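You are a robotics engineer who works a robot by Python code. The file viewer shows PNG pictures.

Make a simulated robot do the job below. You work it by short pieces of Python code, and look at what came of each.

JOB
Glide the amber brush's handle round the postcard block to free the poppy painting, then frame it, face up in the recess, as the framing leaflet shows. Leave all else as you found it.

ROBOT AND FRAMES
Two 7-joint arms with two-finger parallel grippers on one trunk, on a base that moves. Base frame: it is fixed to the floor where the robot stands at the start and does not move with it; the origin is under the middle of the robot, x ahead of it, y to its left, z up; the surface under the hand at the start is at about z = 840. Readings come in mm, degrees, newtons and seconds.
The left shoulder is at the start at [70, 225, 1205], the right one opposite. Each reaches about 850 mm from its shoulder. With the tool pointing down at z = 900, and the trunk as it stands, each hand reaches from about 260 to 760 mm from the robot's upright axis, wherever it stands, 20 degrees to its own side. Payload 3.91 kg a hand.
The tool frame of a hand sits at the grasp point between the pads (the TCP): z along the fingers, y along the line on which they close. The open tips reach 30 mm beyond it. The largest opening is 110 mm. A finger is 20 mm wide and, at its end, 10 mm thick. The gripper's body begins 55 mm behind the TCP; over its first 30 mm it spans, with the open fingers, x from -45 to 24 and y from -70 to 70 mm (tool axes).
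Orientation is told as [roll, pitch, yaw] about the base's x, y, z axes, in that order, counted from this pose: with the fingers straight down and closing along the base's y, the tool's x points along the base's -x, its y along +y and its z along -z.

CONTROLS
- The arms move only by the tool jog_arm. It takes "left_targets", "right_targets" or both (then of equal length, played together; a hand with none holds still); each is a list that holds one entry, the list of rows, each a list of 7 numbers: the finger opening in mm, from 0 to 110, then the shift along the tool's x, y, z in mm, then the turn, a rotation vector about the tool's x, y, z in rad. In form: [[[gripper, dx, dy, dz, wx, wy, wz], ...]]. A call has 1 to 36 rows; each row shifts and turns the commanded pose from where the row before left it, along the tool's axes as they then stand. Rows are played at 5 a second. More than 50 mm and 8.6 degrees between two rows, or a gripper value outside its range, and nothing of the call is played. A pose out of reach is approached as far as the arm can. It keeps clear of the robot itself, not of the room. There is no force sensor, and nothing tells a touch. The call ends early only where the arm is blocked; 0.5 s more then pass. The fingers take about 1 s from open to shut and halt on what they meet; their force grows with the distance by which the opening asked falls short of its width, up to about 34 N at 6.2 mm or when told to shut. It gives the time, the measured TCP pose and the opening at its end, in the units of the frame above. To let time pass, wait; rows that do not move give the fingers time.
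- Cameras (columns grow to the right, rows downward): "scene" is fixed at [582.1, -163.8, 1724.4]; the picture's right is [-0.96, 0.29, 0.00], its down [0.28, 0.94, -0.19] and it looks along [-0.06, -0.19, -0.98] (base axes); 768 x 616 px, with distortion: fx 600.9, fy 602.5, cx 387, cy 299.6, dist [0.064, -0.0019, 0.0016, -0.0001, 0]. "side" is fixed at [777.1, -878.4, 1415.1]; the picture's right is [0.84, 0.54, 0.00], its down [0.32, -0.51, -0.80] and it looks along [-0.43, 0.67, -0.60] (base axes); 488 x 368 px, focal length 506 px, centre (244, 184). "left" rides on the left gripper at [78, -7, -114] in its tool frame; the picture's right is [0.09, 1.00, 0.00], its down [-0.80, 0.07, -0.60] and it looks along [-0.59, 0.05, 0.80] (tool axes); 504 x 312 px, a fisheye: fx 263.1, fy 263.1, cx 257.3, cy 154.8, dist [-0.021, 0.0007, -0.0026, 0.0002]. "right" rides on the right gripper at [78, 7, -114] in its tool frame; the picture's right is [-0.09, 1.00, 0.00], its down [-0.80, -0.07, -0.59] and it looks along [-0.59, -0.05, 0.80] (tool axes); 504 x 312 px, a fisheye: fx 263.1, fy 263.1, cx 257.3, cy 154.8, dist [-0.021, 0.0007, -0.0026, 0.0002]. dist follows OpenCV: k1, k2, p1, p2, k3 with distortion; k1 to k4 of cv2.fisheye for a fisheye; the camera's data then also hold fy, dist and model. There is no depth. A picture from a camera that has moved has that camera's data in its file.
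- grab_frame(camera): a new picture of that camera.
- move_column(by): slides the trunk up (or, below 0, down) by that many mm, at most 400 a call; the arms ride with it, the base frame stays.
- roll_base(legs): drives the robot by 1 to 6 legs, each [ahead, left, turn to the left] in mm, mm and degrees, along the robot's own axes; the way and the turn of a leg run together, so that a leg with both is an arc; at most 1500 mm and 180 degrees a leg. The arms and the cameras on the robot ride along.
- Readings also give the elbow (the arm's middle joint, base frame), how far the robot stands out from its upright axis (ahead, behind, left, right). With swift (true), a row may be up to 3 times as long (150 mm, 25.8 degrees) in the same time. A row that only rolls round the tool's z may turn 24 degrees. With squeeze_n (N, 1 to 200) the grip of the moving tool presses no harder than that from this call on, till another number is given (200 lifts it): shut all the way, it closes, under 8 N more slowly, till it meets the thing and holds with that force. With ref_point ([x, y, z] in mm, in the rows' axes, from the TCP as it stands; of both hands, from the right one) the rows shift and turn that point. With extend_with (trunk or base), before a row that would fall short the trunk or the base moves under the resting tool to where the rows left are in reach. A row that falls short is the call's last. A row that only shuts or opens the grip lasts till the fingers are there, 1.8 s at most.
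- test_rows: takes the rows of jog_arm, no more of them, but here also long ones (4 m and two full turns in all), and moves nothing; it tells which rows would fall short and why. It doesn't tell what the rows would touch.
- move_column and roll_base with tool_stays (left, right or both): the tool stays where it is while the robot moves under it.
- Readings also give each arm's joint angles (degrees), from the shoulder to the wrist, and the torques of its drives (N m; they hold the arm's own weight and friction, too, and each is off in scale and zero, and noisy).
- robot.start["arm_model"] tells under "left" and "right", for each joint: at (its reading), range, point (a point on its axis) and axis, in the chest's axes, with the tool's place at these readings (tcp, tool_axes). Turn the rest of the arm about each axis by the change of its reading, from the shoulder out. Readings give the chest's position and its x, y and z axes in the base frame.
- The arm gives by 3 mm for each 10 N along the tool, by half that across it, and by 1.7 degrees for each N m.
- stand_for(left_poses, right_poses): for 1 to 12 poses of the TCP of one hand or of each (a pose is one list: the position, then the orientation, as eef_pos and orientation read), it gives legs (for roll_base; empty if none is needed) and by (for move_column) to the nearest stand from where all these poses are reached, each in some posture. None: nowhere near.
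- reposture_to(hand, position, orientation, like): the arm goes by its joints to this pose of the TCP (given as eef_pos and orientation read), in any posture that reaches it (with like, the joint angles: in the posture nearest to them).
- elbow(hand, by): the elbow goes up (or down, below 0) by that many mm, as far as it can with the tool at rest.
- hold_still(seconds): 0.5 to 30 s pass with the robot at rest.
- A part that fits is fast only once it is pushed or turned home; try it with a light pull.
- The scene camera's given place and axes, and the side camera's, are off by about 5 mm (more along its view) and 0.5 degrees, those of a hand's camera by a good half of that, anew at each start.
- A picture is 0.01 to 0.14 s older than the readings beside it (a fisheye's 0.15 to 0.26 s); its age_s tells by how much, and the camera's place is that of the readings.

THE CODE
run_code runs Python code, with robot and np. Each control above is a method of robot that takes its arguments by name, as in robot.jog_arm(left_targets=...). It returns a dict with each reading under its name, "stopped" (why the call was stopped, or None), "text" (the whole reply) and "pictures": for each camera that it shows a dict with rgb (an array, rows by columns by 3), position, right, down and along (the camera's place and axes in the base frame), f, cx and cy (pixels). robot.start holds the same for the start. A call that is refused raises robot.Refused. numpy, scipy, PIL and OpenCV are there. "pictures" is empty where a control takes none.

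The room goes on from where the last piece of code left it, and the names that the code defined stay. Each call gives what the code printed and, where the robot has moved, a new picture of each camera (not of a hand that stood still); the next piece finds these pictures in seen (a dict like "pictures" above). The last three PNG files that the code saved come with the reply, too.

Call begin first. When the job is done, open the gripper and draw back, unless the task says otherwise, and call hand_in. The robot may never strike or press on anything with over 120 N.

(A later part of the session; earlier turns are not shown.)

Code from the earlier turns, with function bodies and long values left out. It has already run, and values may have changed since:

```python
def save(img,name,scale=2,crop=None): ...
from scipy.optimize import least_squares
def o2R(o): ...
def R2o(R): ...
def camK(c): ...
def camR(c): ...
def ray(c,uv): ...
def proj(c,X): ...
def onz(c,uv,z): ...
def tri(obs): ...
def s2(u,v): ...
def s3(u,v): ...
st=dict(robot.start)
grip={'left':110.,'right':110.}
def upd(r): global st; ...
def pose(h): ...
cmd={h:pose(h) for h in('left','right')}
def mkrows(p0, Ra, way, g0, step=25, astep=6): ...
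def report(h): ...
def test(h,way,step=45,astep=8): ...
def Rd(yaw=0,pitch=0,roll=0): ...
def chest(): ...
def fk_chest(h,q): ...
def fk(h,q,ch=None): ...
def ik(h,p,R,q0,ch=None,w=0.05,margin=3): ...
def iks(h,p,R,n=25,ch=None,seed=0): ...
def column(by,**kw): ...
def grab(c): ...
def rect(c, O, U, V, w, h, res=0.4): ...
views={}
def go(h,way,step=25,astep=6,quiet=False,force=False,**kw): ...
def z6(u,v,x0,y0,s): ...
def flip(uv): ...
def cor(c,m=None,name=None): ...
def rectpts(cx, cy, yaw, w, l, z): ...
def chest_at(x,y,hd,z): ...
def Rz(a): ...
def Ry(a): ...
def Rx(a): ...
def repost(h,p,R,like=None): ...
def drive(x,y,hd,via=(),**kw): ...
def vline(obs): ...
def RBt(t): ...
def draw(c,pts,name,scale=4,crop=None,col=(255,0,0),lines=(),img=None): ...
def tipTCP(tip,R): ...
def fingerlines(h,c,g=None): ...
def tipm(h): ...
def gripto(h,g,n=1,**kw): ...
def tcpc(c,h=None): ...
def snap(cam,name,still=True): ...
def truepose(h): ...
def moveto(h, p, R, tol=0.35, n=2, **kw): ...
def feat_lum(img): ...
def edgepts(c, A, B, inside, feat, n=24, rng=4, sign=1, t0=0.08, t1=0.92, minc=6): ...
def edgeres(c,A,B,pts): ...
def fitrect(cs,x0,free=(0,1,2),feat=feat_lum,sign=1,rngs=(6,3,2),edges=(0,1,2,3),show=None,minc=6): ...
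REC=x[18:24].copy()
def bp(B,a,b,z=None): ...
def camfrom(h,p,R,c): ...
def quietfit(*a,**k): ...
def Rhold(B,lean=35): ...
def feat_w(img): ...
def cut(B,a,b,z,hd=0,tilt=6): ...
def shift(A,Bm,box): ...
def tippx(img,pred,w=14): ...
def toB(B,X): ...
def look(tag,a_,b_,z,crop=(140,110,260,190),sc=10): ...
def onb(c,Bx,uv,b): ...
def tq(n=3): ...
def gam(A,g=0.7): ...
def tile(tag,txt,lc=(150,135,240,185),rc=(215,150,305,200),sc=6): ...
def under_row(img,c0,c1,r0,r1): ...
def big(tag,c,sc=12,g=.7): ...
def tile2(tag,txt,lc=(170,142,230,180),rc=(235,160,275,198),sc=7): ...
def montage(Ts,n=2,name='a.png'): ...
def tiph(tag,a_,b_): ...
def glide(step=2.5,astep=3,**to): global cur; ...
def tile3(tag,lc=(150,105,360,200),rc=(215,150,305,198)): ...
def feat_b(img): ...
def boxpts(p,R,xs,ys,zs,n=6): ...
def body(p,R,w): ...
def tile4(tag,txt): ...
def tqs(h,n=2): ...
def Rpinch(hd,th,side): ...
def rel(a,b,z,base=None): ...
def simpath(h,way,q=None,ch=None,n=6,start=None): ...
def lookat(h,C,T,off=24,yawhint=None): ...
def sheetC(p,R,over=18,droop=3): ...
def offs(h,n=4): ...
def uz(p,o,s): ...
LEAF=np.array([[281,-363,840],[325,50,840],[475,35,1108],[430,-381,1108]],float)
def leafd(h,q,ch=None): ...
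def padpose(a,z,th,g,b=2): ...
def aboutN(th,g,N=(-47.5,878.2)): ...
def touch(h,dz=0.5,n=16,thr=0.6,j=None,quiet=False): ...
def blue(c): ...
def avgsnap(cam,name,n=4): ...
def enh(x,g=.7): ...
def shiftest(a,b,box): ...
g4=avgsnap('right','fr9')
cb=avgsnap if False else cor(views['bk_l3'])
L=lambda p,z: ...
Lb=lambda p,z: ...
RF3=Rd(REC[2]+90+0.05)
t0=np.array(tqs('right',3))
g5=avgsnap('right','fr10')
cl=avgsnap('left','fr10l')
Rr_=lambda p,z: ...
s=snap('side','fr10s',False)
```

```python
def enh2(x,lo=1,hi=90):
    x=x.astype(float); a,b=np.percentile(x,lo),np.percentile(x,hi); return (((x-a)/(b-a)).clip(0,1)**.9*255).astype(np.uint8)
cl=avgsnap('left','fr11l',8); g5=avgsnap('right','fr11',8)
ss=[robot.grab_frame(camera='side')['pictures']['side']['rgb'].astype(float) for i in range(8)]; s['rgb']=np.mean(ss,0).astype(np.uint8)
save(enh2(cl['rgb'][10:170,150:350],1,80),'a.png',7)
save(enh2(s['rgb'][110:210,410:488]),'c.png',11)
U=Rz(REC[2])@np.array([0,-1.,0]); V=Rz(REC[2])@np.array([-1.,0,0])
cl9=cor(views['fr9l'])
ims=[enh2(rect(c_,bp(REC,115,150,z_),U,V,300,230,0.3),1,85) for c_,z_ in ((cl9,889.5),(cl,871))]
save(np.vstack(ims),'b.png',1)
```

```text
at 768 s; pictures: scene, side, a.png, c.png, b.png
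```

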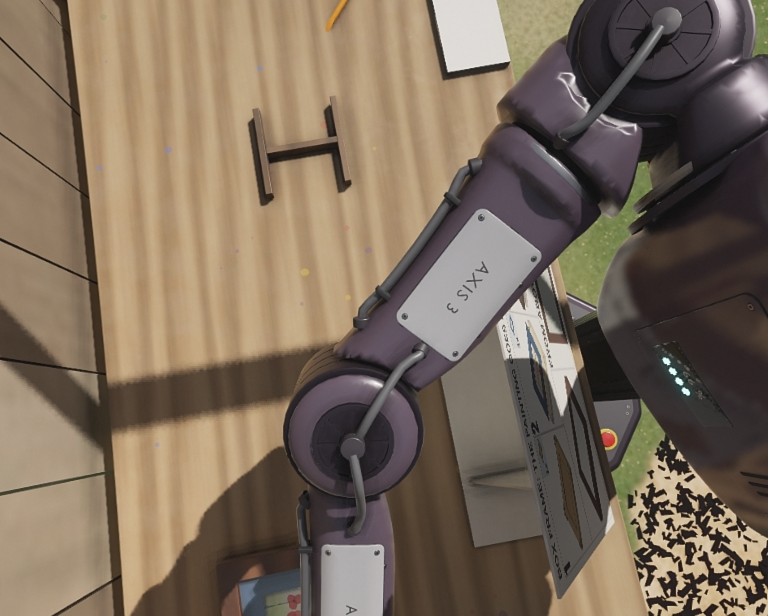

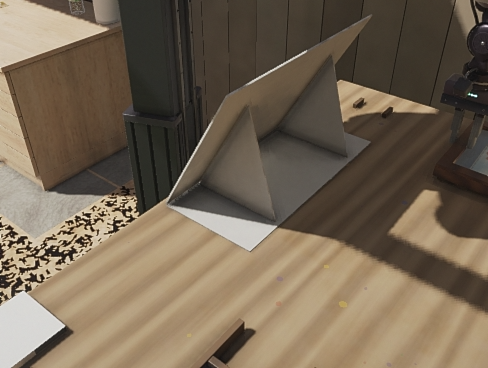

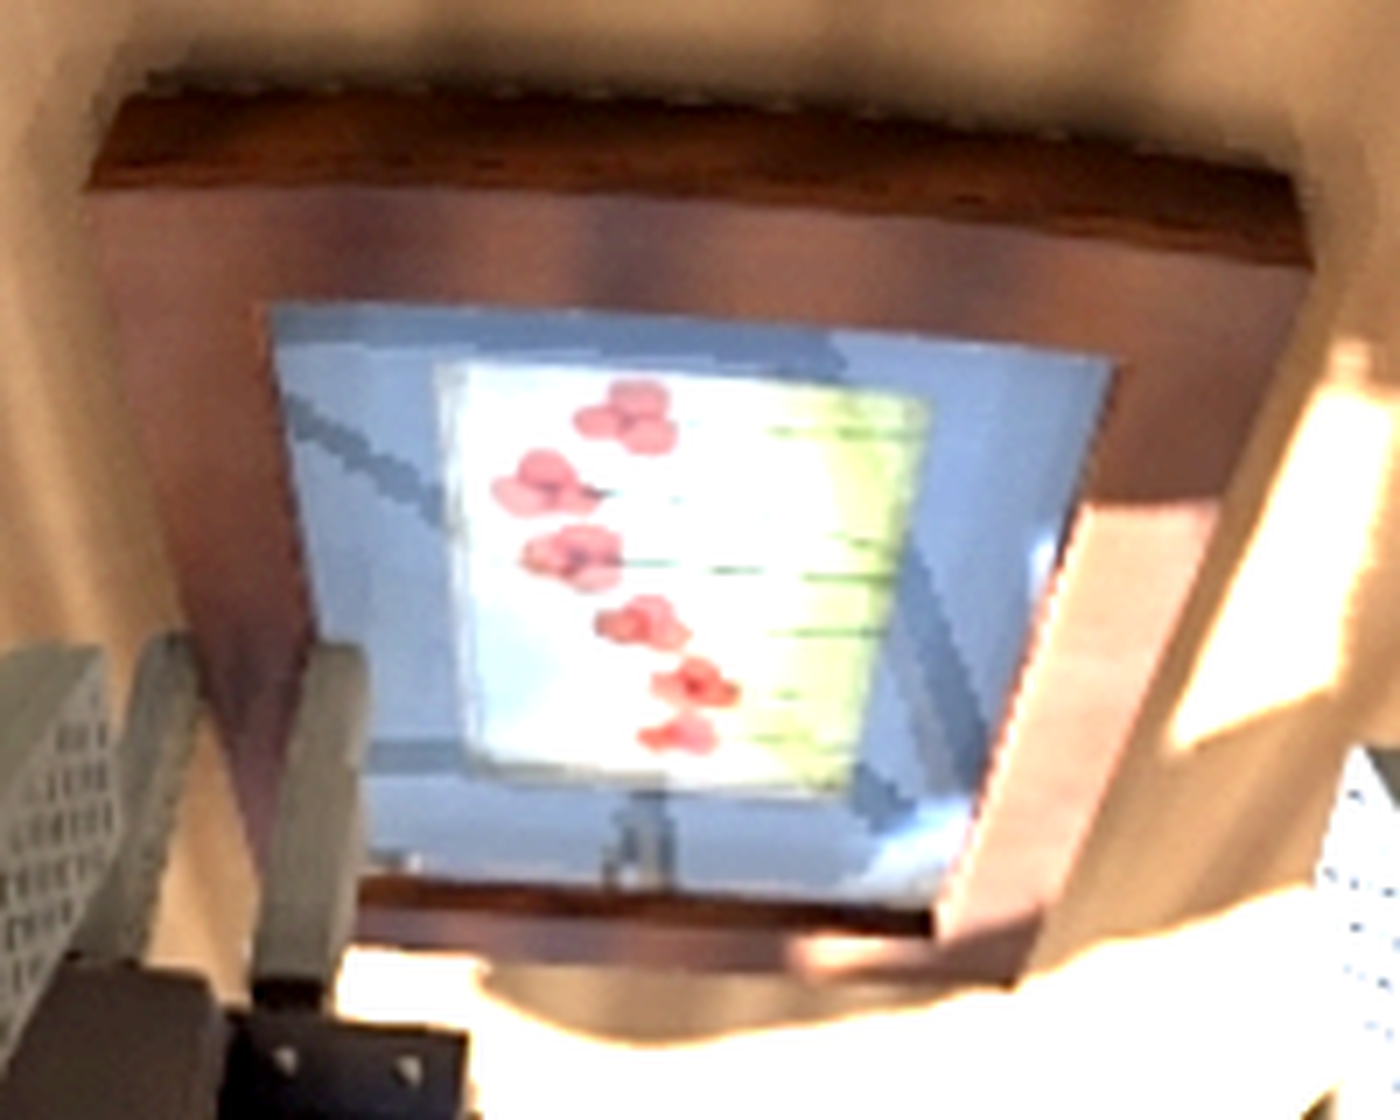

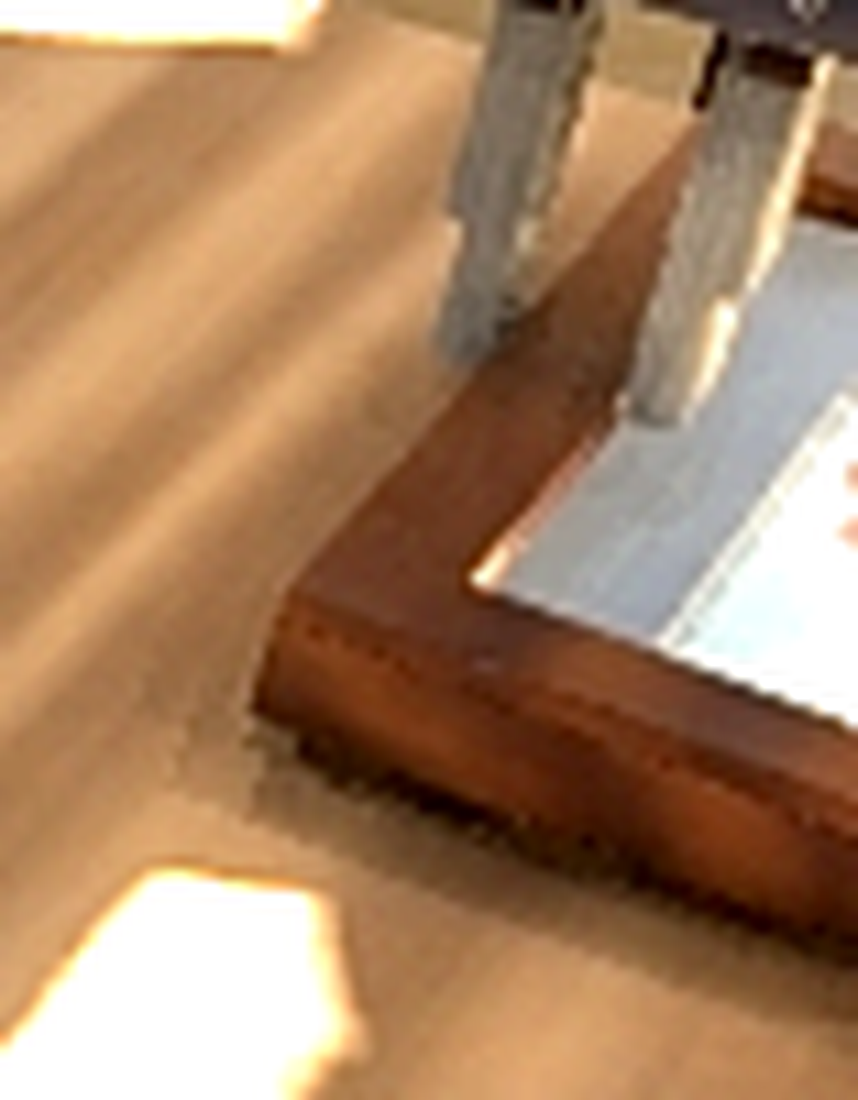

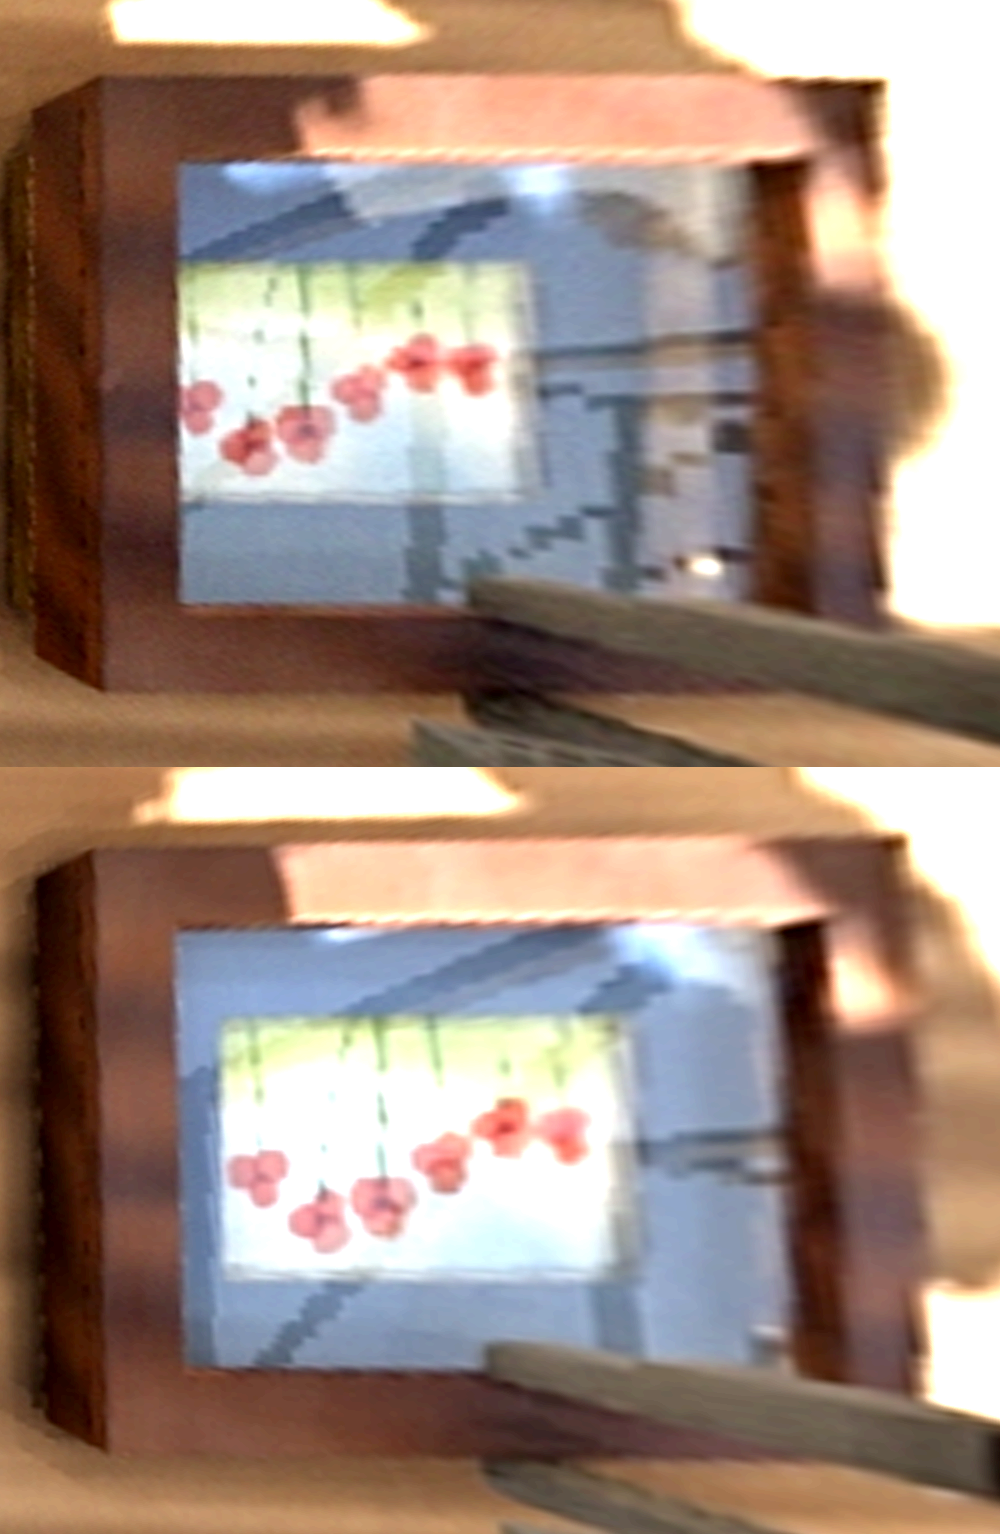

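```python
def wrench(h,dt,q=None):
    q=np.array(st[h+'_joint angles'] if q is None else q,float); p0,R0_,_=fk(h,q); J=np.zeros((6,7))
    for i in range(7):
        qq=q.copy(); qq[i]+=0.01; p1,R1,_=fk(h,qq); d=np.radians(0.01)
        J[:3,i]=((p1+30*R1[:,2])-(p0+30*R0_[:,2]))/1000/d; dR=R1@R0_.T; J[3:,i]=np.array([dR[2,1]-dR[1,2],dR[0,2]-dR[2,0],dR[1,0]-dR[0,1]])/2/d
    Wt=np.diag(1/np.array([.15,.2,.1,.1,.03,.02,.02]))
    w=-np.linalg.lstsq(Wt@J.T,Wt@np.array(dt),rcond=None)[0]
    Q=Rz(-REC[2]); return np.round(Q@w[:3],1),np.round(Q@w[3:],2)
t=np.array(tqs('right',5)); print(t-t0, wrench('right',t-t0))
# pose fit
def fpts(x,d):
    a,b,z,yaw,ra,rb=x; R=Rz(REC[2])@Rz(yaw)@Rx(ra)@Ry(rb); o=bp(REC,a,b,z); w,l,wi,li,hh=d
    M=dict(oNL=(-w,l,0),oFL=(w,l,0),oFR=(w,-l,0),oNR=(-w,-l,0),iNL=(-wi,li,0),iFL=(wi,li,0),iFR=(wi,-li,0),iNR=(-wi,-li,0),bNL=(-w,l,-hh),bFL=(w,l,-hh),bNR=(-w,-l,-hh))
    return {k:o+R@np.array(v,float) for k,v in M.items()}
D=(93,118,68.8,93.8,26)
def fitframe(obs,lines,x0=(0,0,872,0,0,0)):
    def f(x):
        P=fpts(x,D); r=[]
        for c,k,uv in obs: r+=list(proj(c,P[k])[0]-uv)
        for c,k1,k2,uv in lines:
            d=ray(c,uv)[0]; n=np.cross(P[k1]-c['position'],P[k2]-c['position']); r.append(263*d@n/np.linalg.norm(n))
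        return np.array(r)
    s=least_squares(f,x0,loss='soft_l1',f_scale=.5); P=fpts(s.x,D)
    print(np.round(s.x,2).tolist(),'rms',round(float(np.sqrt(np.mean(s.fun**2))),2),{k:round(P[k][2],1) for k in('oNL','oFL','oFR','oNR')}); return s.x
u6=lambda p:uz(p,(140,10),6); u4=lambda p:uz(p,(0,0),4); u7=lambda p:uz(p,(150,10),7)
fitframe([(cl9,'oNL',u6((88,231))),(cl9,'oFL',u6((1206,317))),(cl9,'oFR',u6((925,897))),(cl9,'iNL',u6((245,325))),(cl9,'iFL',u6((1025,388))),(cl9,'iFR',u6((862,854))),(cl9,'bNL',u6((127,138))),(cl9,'bFL',u6((1188,218))),(g4,'oFR',u4((25,104))),(g4,'iFR',u4((115,175)))],
 [(g4,'iNL','iNR',u4((862,0))),(g4,'iNL','iNR',u4((981,778))),(g4,'oNL','oNR',u4((1050,0))),(g4,'oNL','oNR',u4((1108,765))),(g4,'iNR','iFR',u4((520,2))),(cl9,'oNR','oFR',u6((360,858))),(cl9,'iNR','iFR',u6((365,820)))])
fitframe([(cl,'oNL',u7((83,191))),(cl,'oFL',u7((1315,270))),(cl,'oFR',u7((1018,990))),(cl,'iNL',u7((255,302))),(cl,'iFL',u7((1118,358))),(cl,'iFR',u7((935,938))),(cl,'bNL',u7((127,95))),(cl,'bFL',u7((1293,176))),(g5,'oFR',u4((28,103))),(g5,'iFR',u4((119,173)))],
 [(g5,'iNL','iNR',u4((858,0))),(g5,'iNL','iNR',u4((981,778))),(g5,'oNL','oNR',u4((1052,0))),(g5,'oNL','oNR',u4((1106,765))),(g5,'iNR','iFR',u4((520,2))),(cl,'oNR','oFR',u7((350,950))),(cl,'iNR','iFR',u7((370,908)))])
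```

```text
[-0.9 -0.7 -0.4  0.3  0.2  0.3 -0.1] (array([-0.4, -2.3,  3. ]), array([ 0.4, -0.3, -0.1]))
[-0.66, 2.28, 889.86, -0.1, -0.18, 0.24] rms 0.67 {'oNL': np.float64(889.9), 'oFL': np.float64(889.1), 'oFR': np.float64(889.9), 'oNR': np.float64(890.6)}
[0.9, -1.95, 870.15, 0.15, -2.19, 1.12] rms 0.49 {'oNL': np.float64(867.5), 'oFL': np.float64(863.8), 'oFR': np.float64(872.8), 'oNR': np.float64(876.5)}
at 770 s; pictures: scene, side
```

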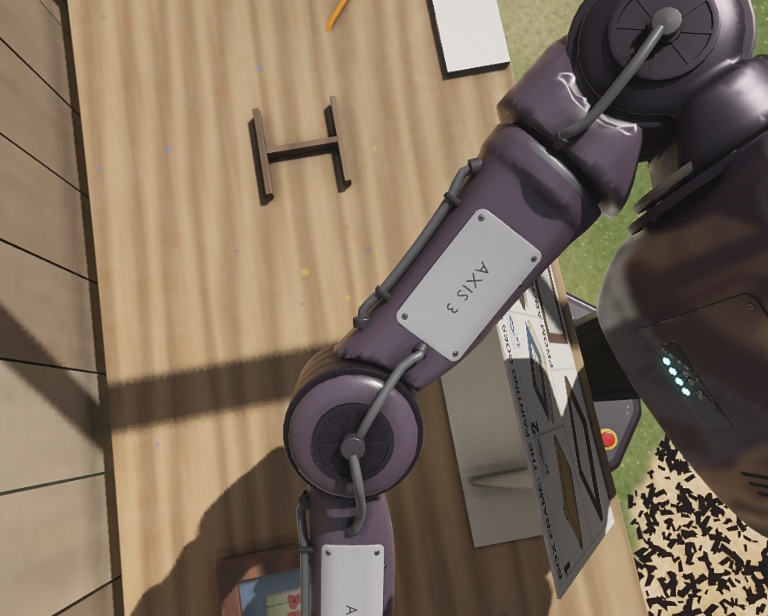

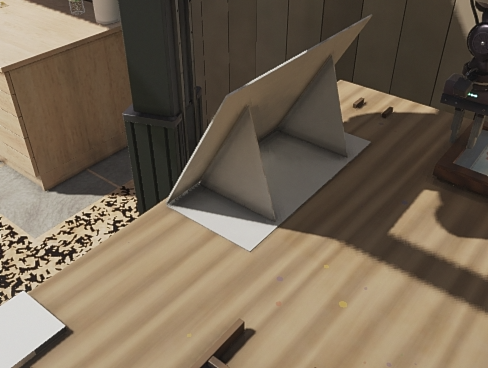

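```python
p0,R0h=cmd['right']; piv=bp(REC,93,116,840); Q=Rz(REC[2])
def lev(s,dz=0):
    Rq=Q@Rx(1.9*s)@Ry(-0.9*s)@Q.T
    return piv+Rq@(p0-piv)+[0,0,dz],Rq@R0h
for s_ in (0.15,0.3,0.45,0.6,0.75,0.9,1.0):
    P=lev(s_,0.5); go('right',[P],quiet=True); t=np.array(tqs('right',2)); F,Mo=wrench('right',t-t0)
    print(s_,np.round(toB(REC,P[0]+30*P[1][:,2])[0],1),np.round(t-t0,2).tolist(),F,Mo)
    if F[2]>6: break
cl=avgsnap('left','fr12l',6); g6=avgsnap('right','fr12',6)
save(enh2(cl['rgb'][10:170,150:350],1,85),'a.png',7); save(enh(g6['rgb'][0:210,0:330]),'b.png',4)
```

```text
0.15 [-81.1  -4.1 866.5] [-0.95, -0.88, -0.37, 0.26, 0.37, 0.28, -0.08] [-0.9 -3.9  4. ] [ 0.8 -0.5 -0.1]
0.3 [-81.1  -4.3 865.5] [-0.13, 0.78, -1.09, -0.38, -0.21, -0.14, 0.02] [-1.2  0.6  1.9] [ 0.1 -0.1  0. ]
0.45 [-81.2  -4.4 864.5] [-0.68, -0.06, -0.52, 0.21, 0.01, 0.18, -0.03] [0.1 0.1 1.8] [-0.1 -0.1 -0. ]
0.6 [-81.2  -4.5 863.5] [0.27, -0.13, -0.16, -0.32, -0.04, 0.13, 0.05] [-1.7 -2.7  1. ] [ 0.8 -0.5  0.1]
0.75 [-81.3  -4.6 862.5] [-0.93, -0.52, -0.06, 0.0, 0.03, 0.42, 0.0] [-1.4 -3.9  3. ] [ 1.1 -0.7  0. ]
0.9 [-81.4  -4.7 861.4] [-1.93, -0.21, -0.33, 0.79, 0.01, 0.41, 0.04] [2.3 2.2 2.1] [-0.7  0.1  0. ]
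1.0 [-81.4  -4.7 860.8] [-3.07, -0.06, -1.16, 0.73, -0.35, 0.52, 0.06] [1.6 1.  5.1] [-0.  -0.1  0.1]
at 782 s; pictures: scene, right, side, a.png, b.png
```

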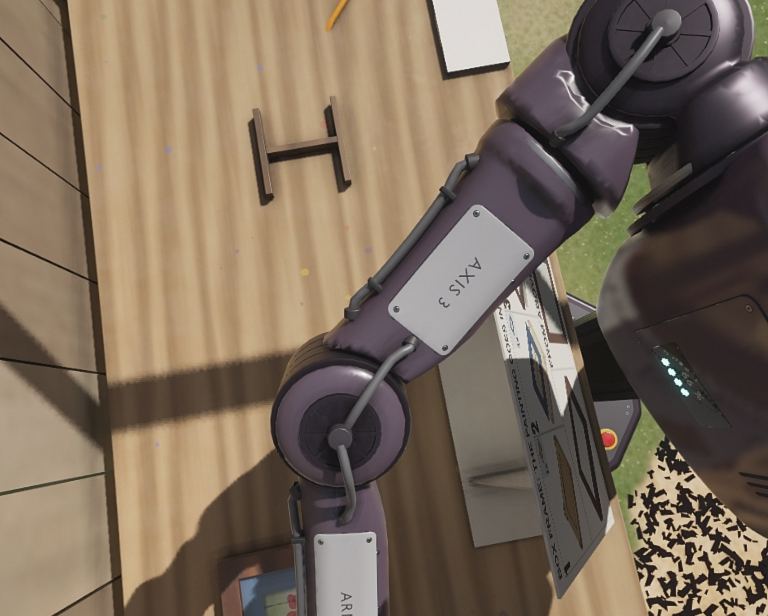

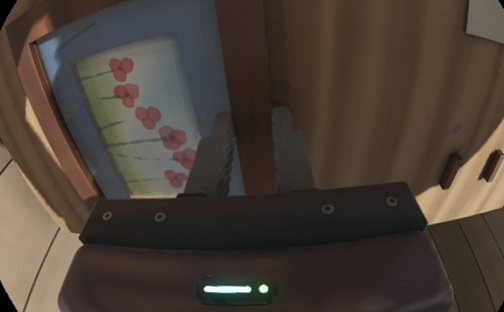

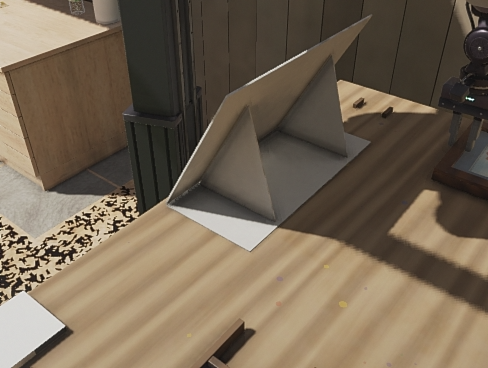

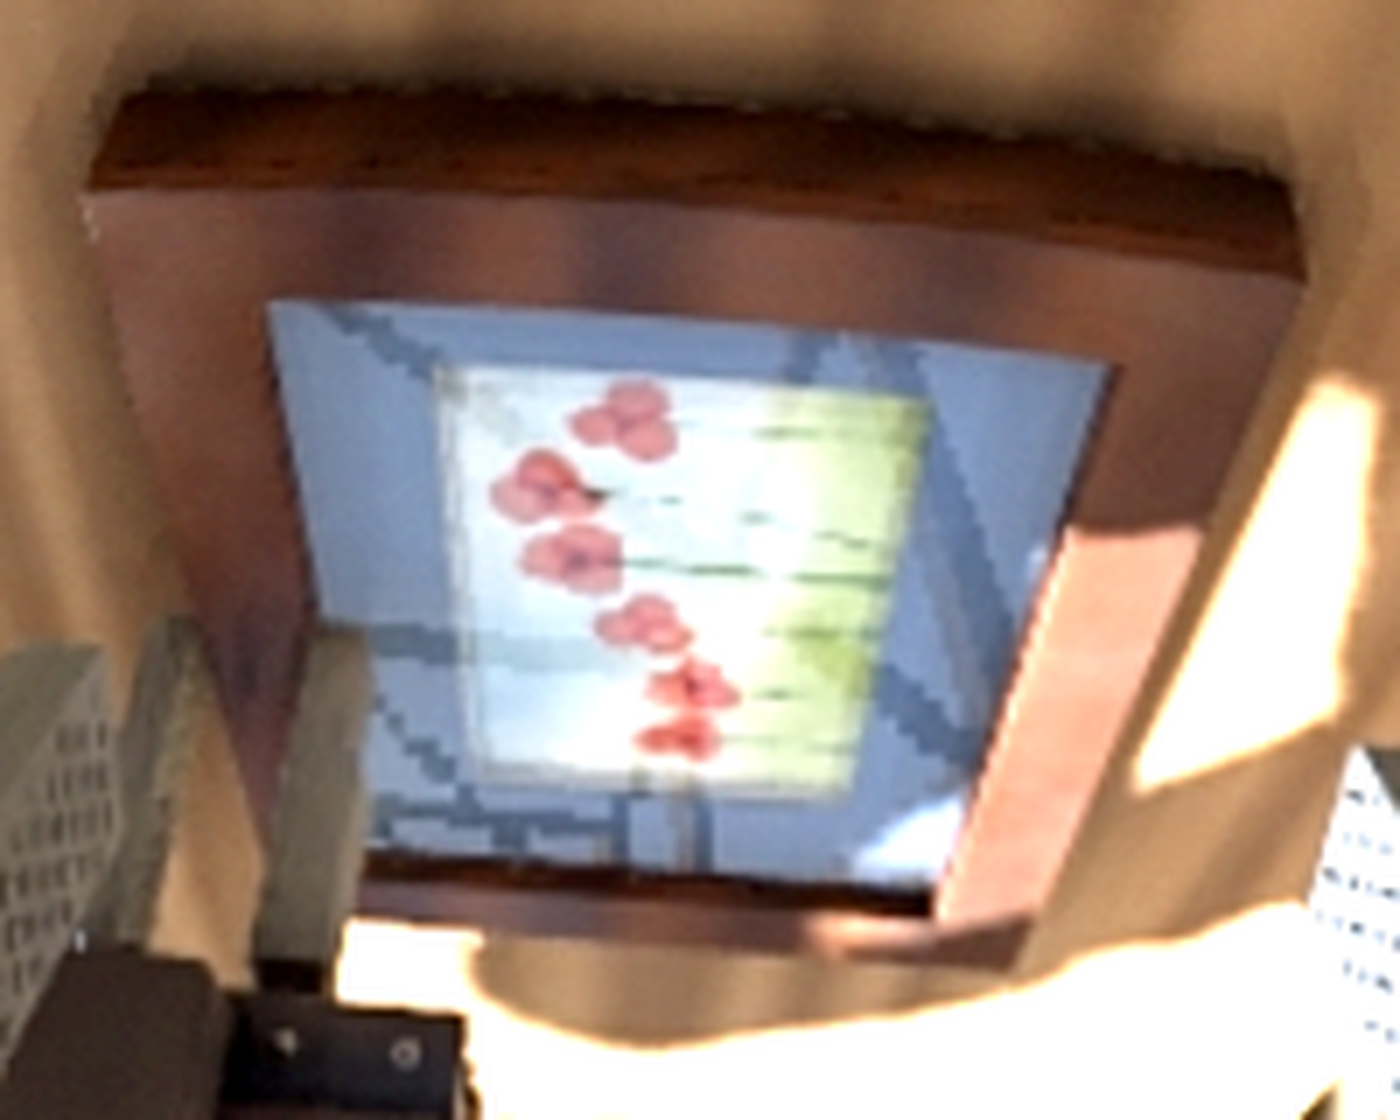

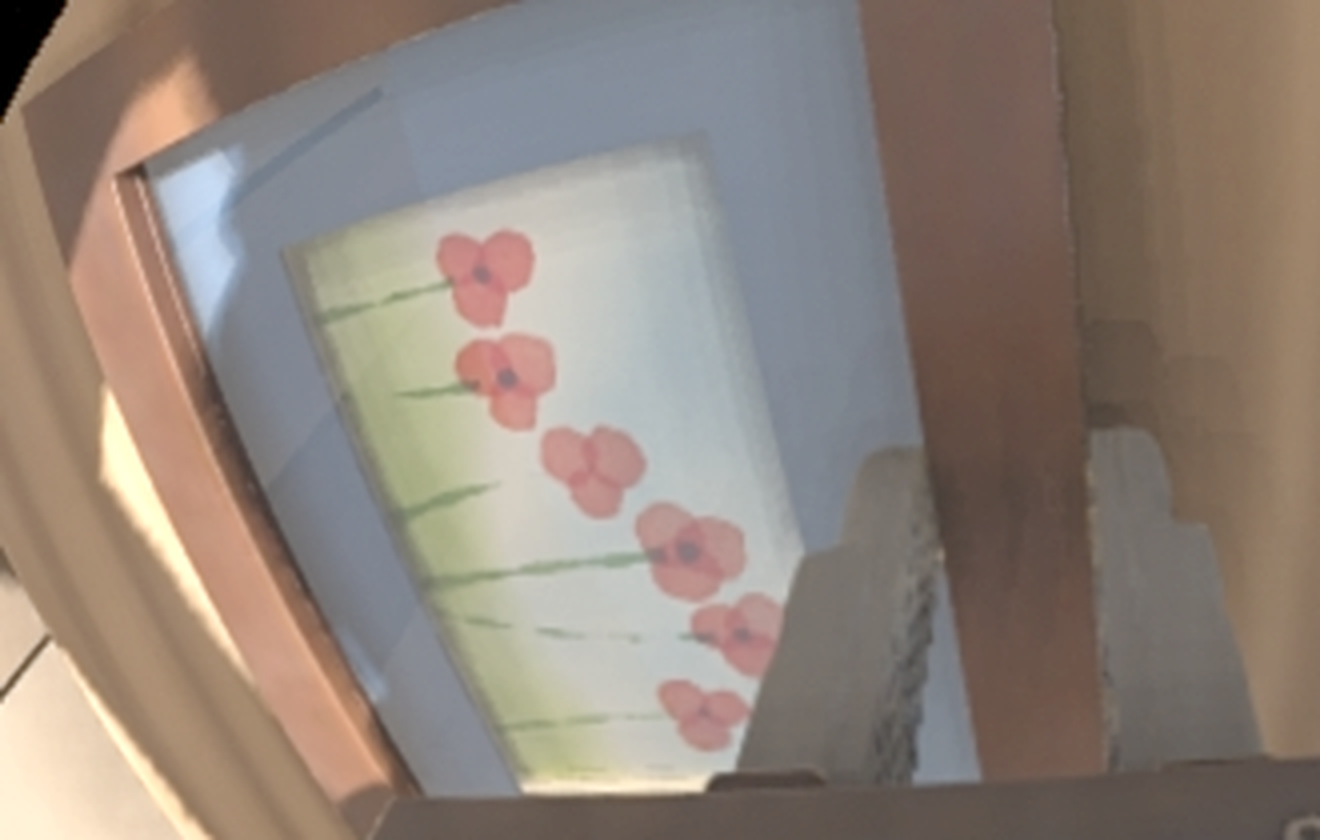

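```python
r=upd(robot.jog_arm(right_targets=[[[float(g),0,0,0,0,0,0] for g in (28,28,28,32,36,36)]])); grip['right']=36.
print(st['right_opening'],np.round(np.array(tqs('right'))-t0,2))
p,R=cmd['right']
go('right',[(p+[0,0,12],R,36,3),(p+[0,0,50],RF3,36,12)])
pr,Rr=lookat('right',bp(REC,-20,-200,1070),bp(REC,0,-10,860),off=20,yawhint=84)
simpath('right',[(pr,Rr)]); go('right',[(pr,Rr,110)])
cl=avgsnap('left','fr13l',6); g7=avgsnap('right','fr13',6)
save(enh2(cl['rgb'][10:170,150:350],1,92),'a.png',7); save(enh2(g7['rgb'][0:180,140:370],1,92),'b.png',6)
```

```text
36.4 [-1.   0.  -0.4  0.2  0.   0.1  0. ]
right pos [679.7  82.5 940.7] ori [ 0.  -0.1 84.7] open 36.4 | cmd [681.3  85.9 940.8] [ 0.   0.  84.7] | J [79.9, -8.8, -107.6, 55.2, -70.9, 0.4, 87.1] t 787.3 stopped None
[752.  -1. 994.] [  82.   28. -102.   87.  -52.   -6.   80.] 0.0 elbow [ 652. -362. 1319.]
right pos [749.4  -3.1 994.4] ori [ -3.8 -22.4  83.6] open 109.6 | cmd [751.7  -0.6 994.4] [ -3.4 -22.2  83.4] | J [82.0, 27.9, -101.7, 88.5, -51.4, -7.4, 80.6] t 789.5 stopped None
at 791 s; pictures: scene, right, side, a.png, b.png
```

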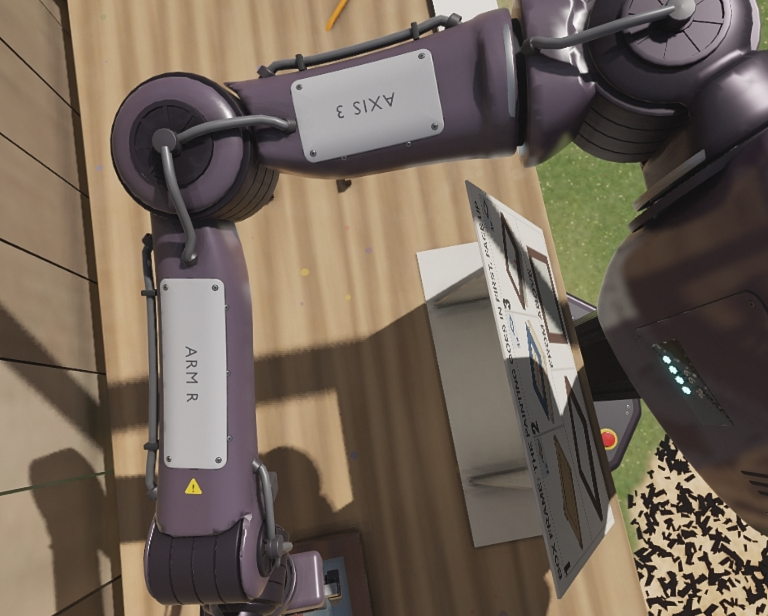

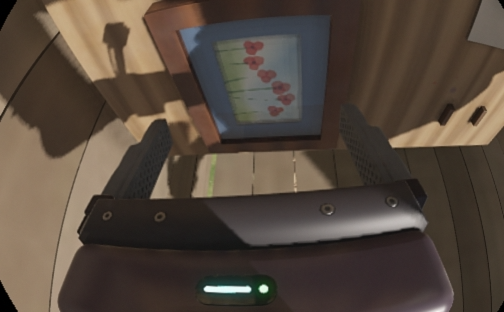

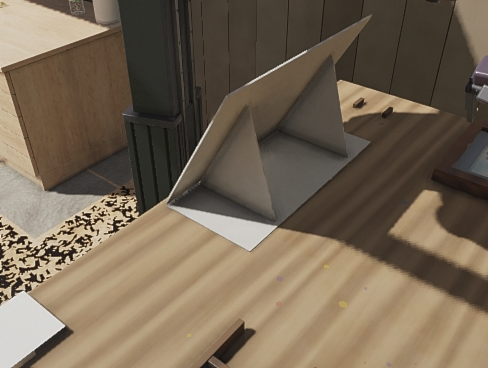

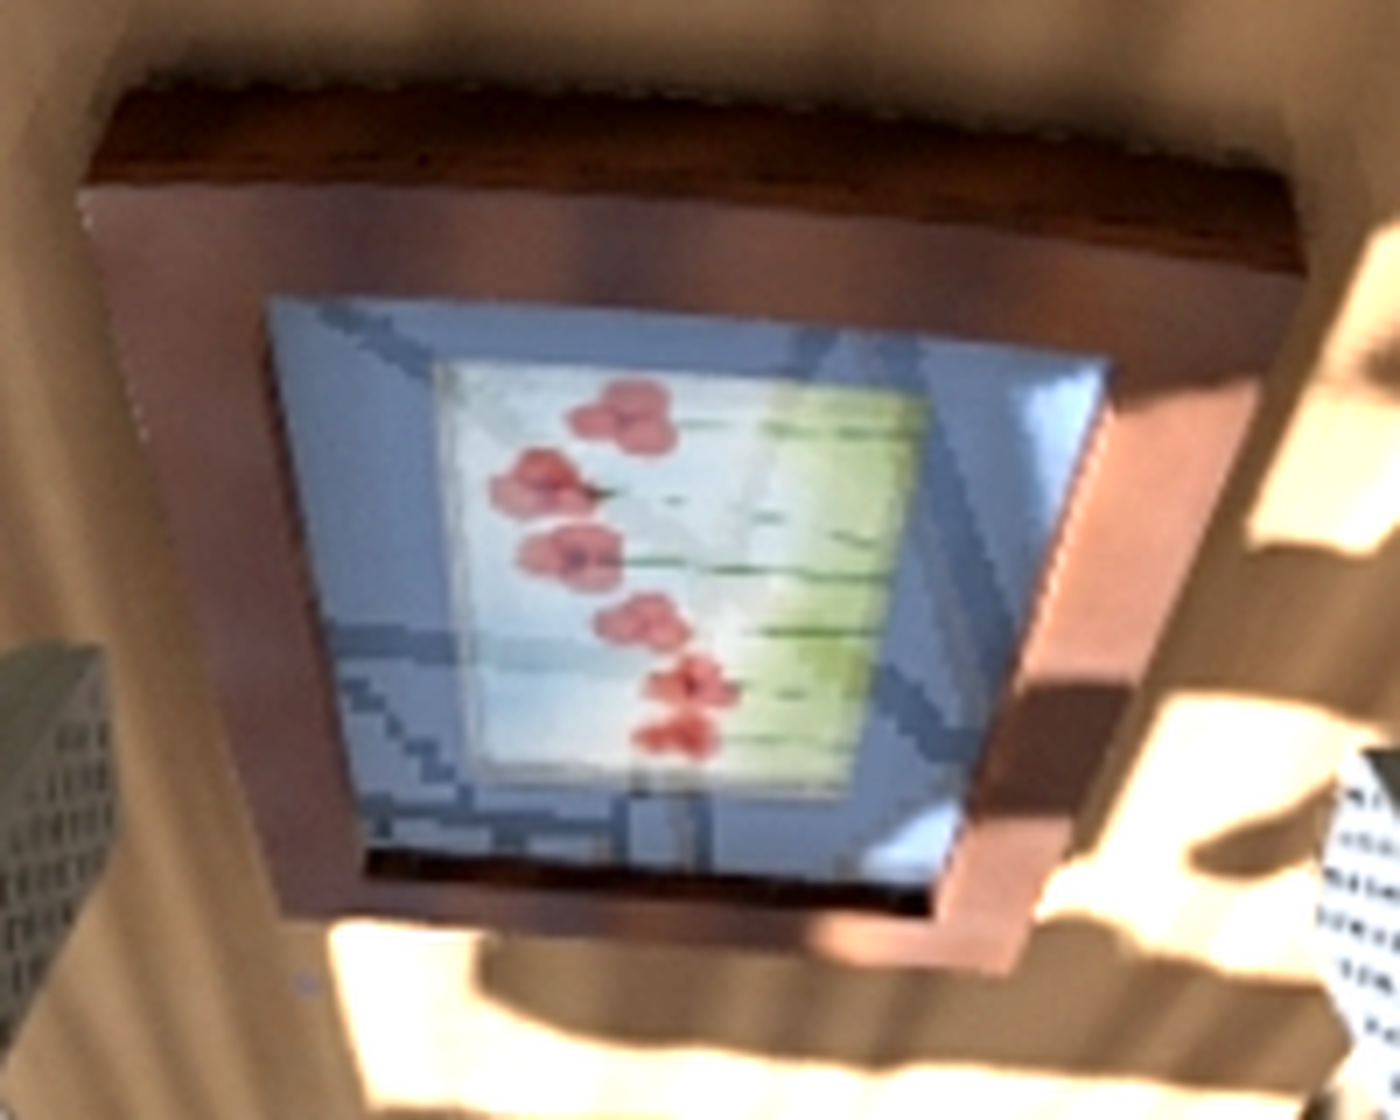

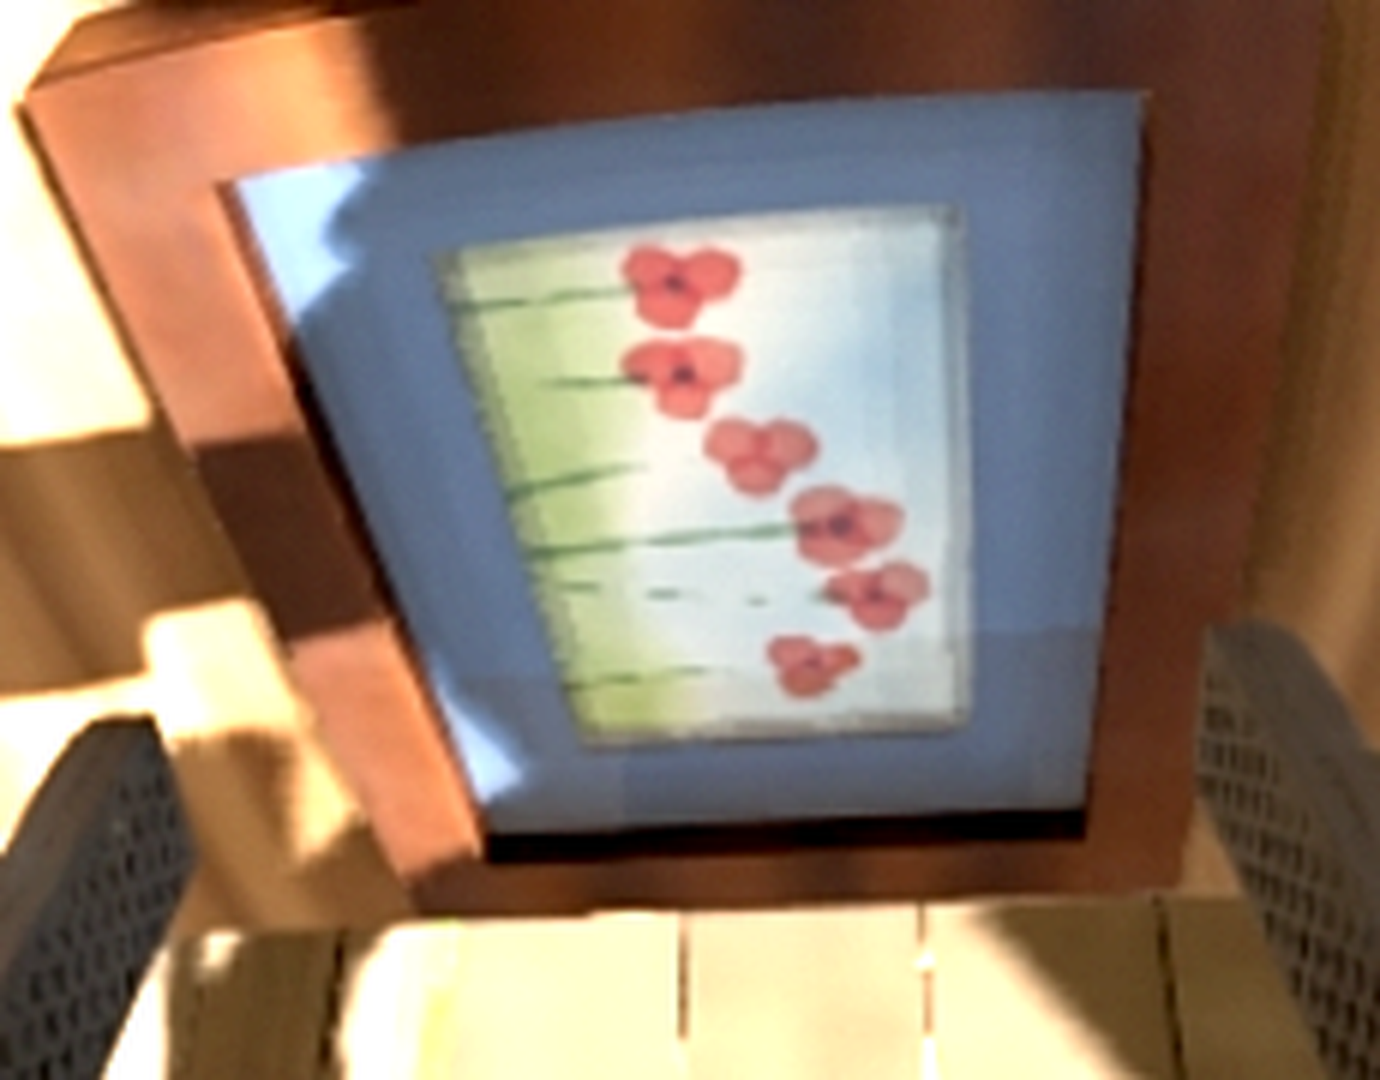

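```python
v6=lambda p:uz(p,(140,0),6)
x=fitframe([(cl,'oNL',u7((80,190))),(cl,'oFL',u7((1308,275))),(cl,'oFR',u7((1010,972))),(cl,'oNR',u7((280,917))),(cl,'iNL',u7((255,297))),(cl,'iFL',u7((1118,360))),(cl,'iFR',u7((933,918))),(cl,'iNR',u7((363,879))),(cl,'bNL',u7((127,92))),(cl,'bFL',u7((1288,178))),
 (g7,'oFR',v6((22,97))),(g7,'iFR',v6((215,185))),(g7,'iNR',v6((1155,90))),(g7,'iFL',v6((488,865))),(g7,'iNL',v6((1088,838))),(g7,'oFL',v6((415,917))),(g7,'oNL',v6((1180,890)))],[])
for k,pl_,pr_ in [('NL',(434,362),(968,730)),('FL',(932,396),(583,750)),('NR',(468,783),(965,203)),('FR',(846,800),(433,253))]:
    X,e=tri([(cl,u7(pl_)),(g7,v6(pr_))]); print('window',k,np.round(toB(REC,X)[0],1),e)
for k,pl_,pr_ in [('NL',(255,297),(1088,838)),('FL',(1118,360),(488,865)),('NR',(363,879),(1155,90)),('FR',(933,918),(215,185))]:
    X,e=tri([(cl,u7(pl_)),(g7,v6(pr_))]); print('inner',k,np.round(toB(REC,X)[0],1),e)
```

```text
[2.44, -2.75, 865.89, 0.36, 0.04, 0.42] rms 1.39 {'oNL': np.float64(866.7), 'oFL': np.float64(865.3), 'oFR': np.float64(865.1), 'oNR': np.float64(866.5)}
window NL [-41.4  65.1 854. ] [1.8, 1.6]
window FL [ 43.8  66.9 853.3] [1.2, 1.1]
window NR [-41.3 -70.3 854.3] [1.2, 2.1]
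window FR [ 45.4 -67.3 851.6] [1.3, 2.2]
inner NL [-67.8  90.3 866.3] [2.6, 2.1]
inner FL [ 69.9  92.6 865.7] [0.6, 0.4]
inner NR [-67.3 -97.9 866.8] [1.4, 2.9]
inner FR [ 71.  -95.2 865. ] [1.0, 1.8]
at 791 s; pictures: none, as the robot has not moved
```

```python
print(list(views.keys()))
best=[]
Cn=LEAF.mean(0); nrm=np.cross(LEAF[1]-LEAF[0],LEAF[3]-LEAF[0]); nrm/=np.linalg.norm(nrm); nrm*=np.sign(-nrm[0])
for k,c in views.items():
    try:
        d=c['position']-Cn; dist=np.linalg.norm(d); ca=d@nrm/dist
        if ca>0.3 and (-d/dist)@c['along']>0.6: best.append((round(c['f']*ca/dist,2),k))
    except Exception as e: pass
best.sort(reverse=True); print(best[:8])
Ul=(LEAF[3]-LEAF[2]); Ul/=np.linalg.norm(Ul); Vl=(LEAF[1]-LEAF[2]); Vl/=np.linalg.norm(Vl)
for i,(s_,k) in enumerate(best[:3]):
    save(rect(views[k],LEAF[2]-15*Ul-15*Vl,Ul,Vl,450,340,0.35),'abc'[i]+'.png',1)
```

```text
['S0', 'D0', 'blk1', 'blk2', 'blk3', 'blk4', 'c1', 'c2', 'c3', 'm1', 'L1', 'u1', 'b1', 'b2', 'b3', 'b4', 'br1', 'gS', 'gD', 'br2', 'br3', 'br4', 'br5', 'br6', 'br7', 'br8', 'lb1', 'lb2', 'lb3', 'mv1', 'w1', 't', 'h0', 'h1', 'i0', 'i0r', 't848.0', 't844.0', 't843.0', 't842.0', 't841.2', 't840.4', 'i1', 'i1r', 'i2', 'i2r', 'i3', 'i3r', 'p853.0', 'p852.4', 'p851.8', 'p851.2', 'j-49', 'j-49r', 'j-46', 'j-46r', 'j-42', 'j-42r', 'j-38', 'j-38r', 'k0', 'k0r', 'k-51', 'k-51r', 'k-49', 'k-49r', 'k-47', 'k-47r', 'l-440', 'l-440r', 'l-410', 'l-410r', 'l-41-8', 'l-41-8r', 'l-41-16', 'l-41-16r', 'm852.0', 'm852.0r', 'm851.2', 'm851.2r', 'm850.4', 'm850.4r', 'm849.6', 'm849.6r', 'n-6', 'n-6r', 'n-9', 'n-9r', 'n-11', 'n-11r', 'n-13', 'n-13r', 'n-15', 'n-15r', 'n-17', 'n-17r', 'n-19', 'n-19r', 'n-21', 'n-21r', 'o-25', 'o-25r', 'o-30', 'o-30r', 'o-36', 'o-36r', 'o-44', 'o-44r', 'o-52', 'o-52r', 'o-40', 'o-40r',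 'o-28', 'o-28r', 'o-16', 'o-16r', 'q0', 'q0r', 'q-49', 'q-49r', 'q-44', 'q-44r', 'q-39', 'q-39r', 'q-35', 'q-35r', 'r-6', 'r-6r', 'r-11', 'r-11r', 'r-15', 'r-15r', 'r-19', 'r-19r', 'r-23', 'r-23r', 'r-28', 'r-28r', 'r-34', 'r-34r', 'r-42', 'r-42r', 's1', 's1r', 's2', 's2r', 's3', 's3r', 's4', 's4r', 's5', 's5r', 's6', 's6r', 's7', 's7r', 'sN', 's8', 's8r', 's9', 's9r', 's10', 's10r', 's11', 's11r', 's12', 's12r', 'v1', 'w2', 'h2', 'h3', 'u0', 'u0r', 'y844.0', 'y842.5', 'y841.7', 'y841.0', 'y840.3', 'z0', 'z0r', 'z47', 'z47r', 'z43', 'z43r', 'z38', 'z38r', 's20', 's20r', 's21', 's21r', 's22', 's22r', 's23', 's23r', 's24', 's24r', 's25', 's25r', 's26', 's26r', 's27', 's27r', 's28', 's28r', 's29', 's29r', 's30', 's30r', 's31', 's31r', 's32', 's32r', 's33', 's33r', 'bd', 'e0', 'e1', 'd0', 'd1', 'd2', 'd3', 'p0', 'pin0', 'pin0s', 'pin0c', 'pin1', 'pin1c', 'pin2', 'pin3', 'pin4', 'pin4c', 'pin4s', 'lay0', 'lay1', 'lay1l', 'lay2', 'lay2l', 'lay3', 'lay4', 'lay4l', 'lay5', 'lay5l', 'lay6', 'lay6l', 'bk_l', 'bk_r', 'fr1', 'mt1', 'mt2', 'mt3', 'mt4', 'mt5', 'mt6', 'mt7', 'x', 'bk_l2', 'mt8', 'mt8l', 'mt9l', 'mt9', 'mt10l', 'mt10', 'mt11l', 'mt11', 'mt12l', 'mt12', 'fr2', 'fr3', 'fr4', 'bk_l3', 'fr5', 'fr6', 'fr6s', 'fr7', 'fr8', 'fr8l', 'fr9', 'fr9l', 'fr9c', 'tmp', 'fr10', 'fr10l', 'fr10s', 'fr11l', 'fr11', 'fr12l', 'fr12', 'fr13l', 'fr13']
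[(np.float64(0.22), 'L1')]
at 791 s; pictures: a.png
```

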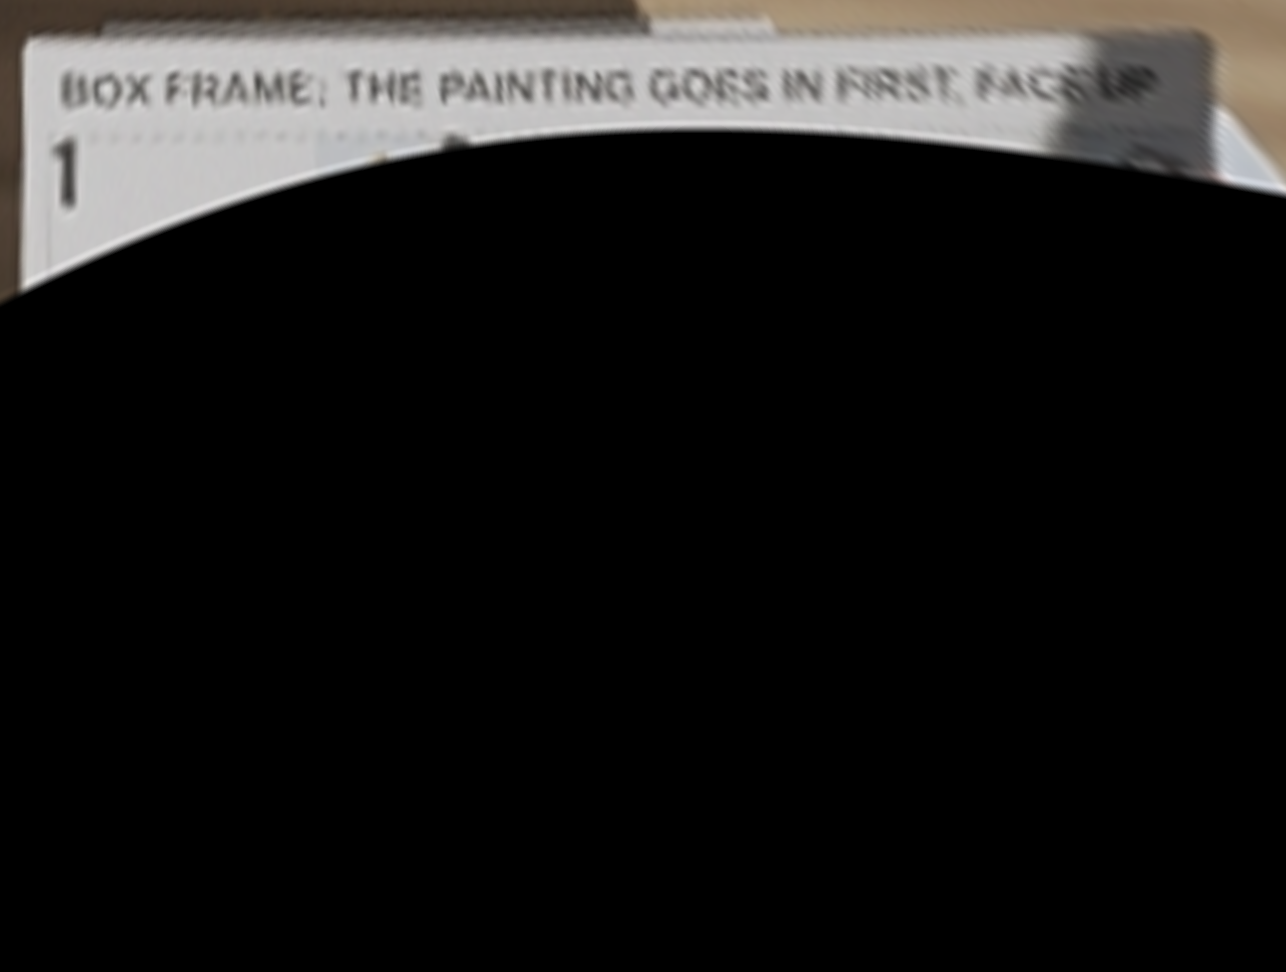

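```python
save(enh(rect(views['pin0c'],LEAF[2]-25*Ul-25*Vl,Ul,Vl,470,360,0.35),1),'a.png',1)
for k,n in(('left','b.png'),('right','c.png')):
    c=robot.start['pictures'][k]; save(c['rgb'],n,2.5)
import os; print([f for f in os.listdir('.') if f.endswith('.png')][:80])
```

```text
['lb3.png', 'lb1.png', 'a.png', 'lb2.png', 'c.png', 'scene.png', 'left.png', 'side.png', 'b.png']
at 791 s; pictures: a.png, b.png, c.png
```

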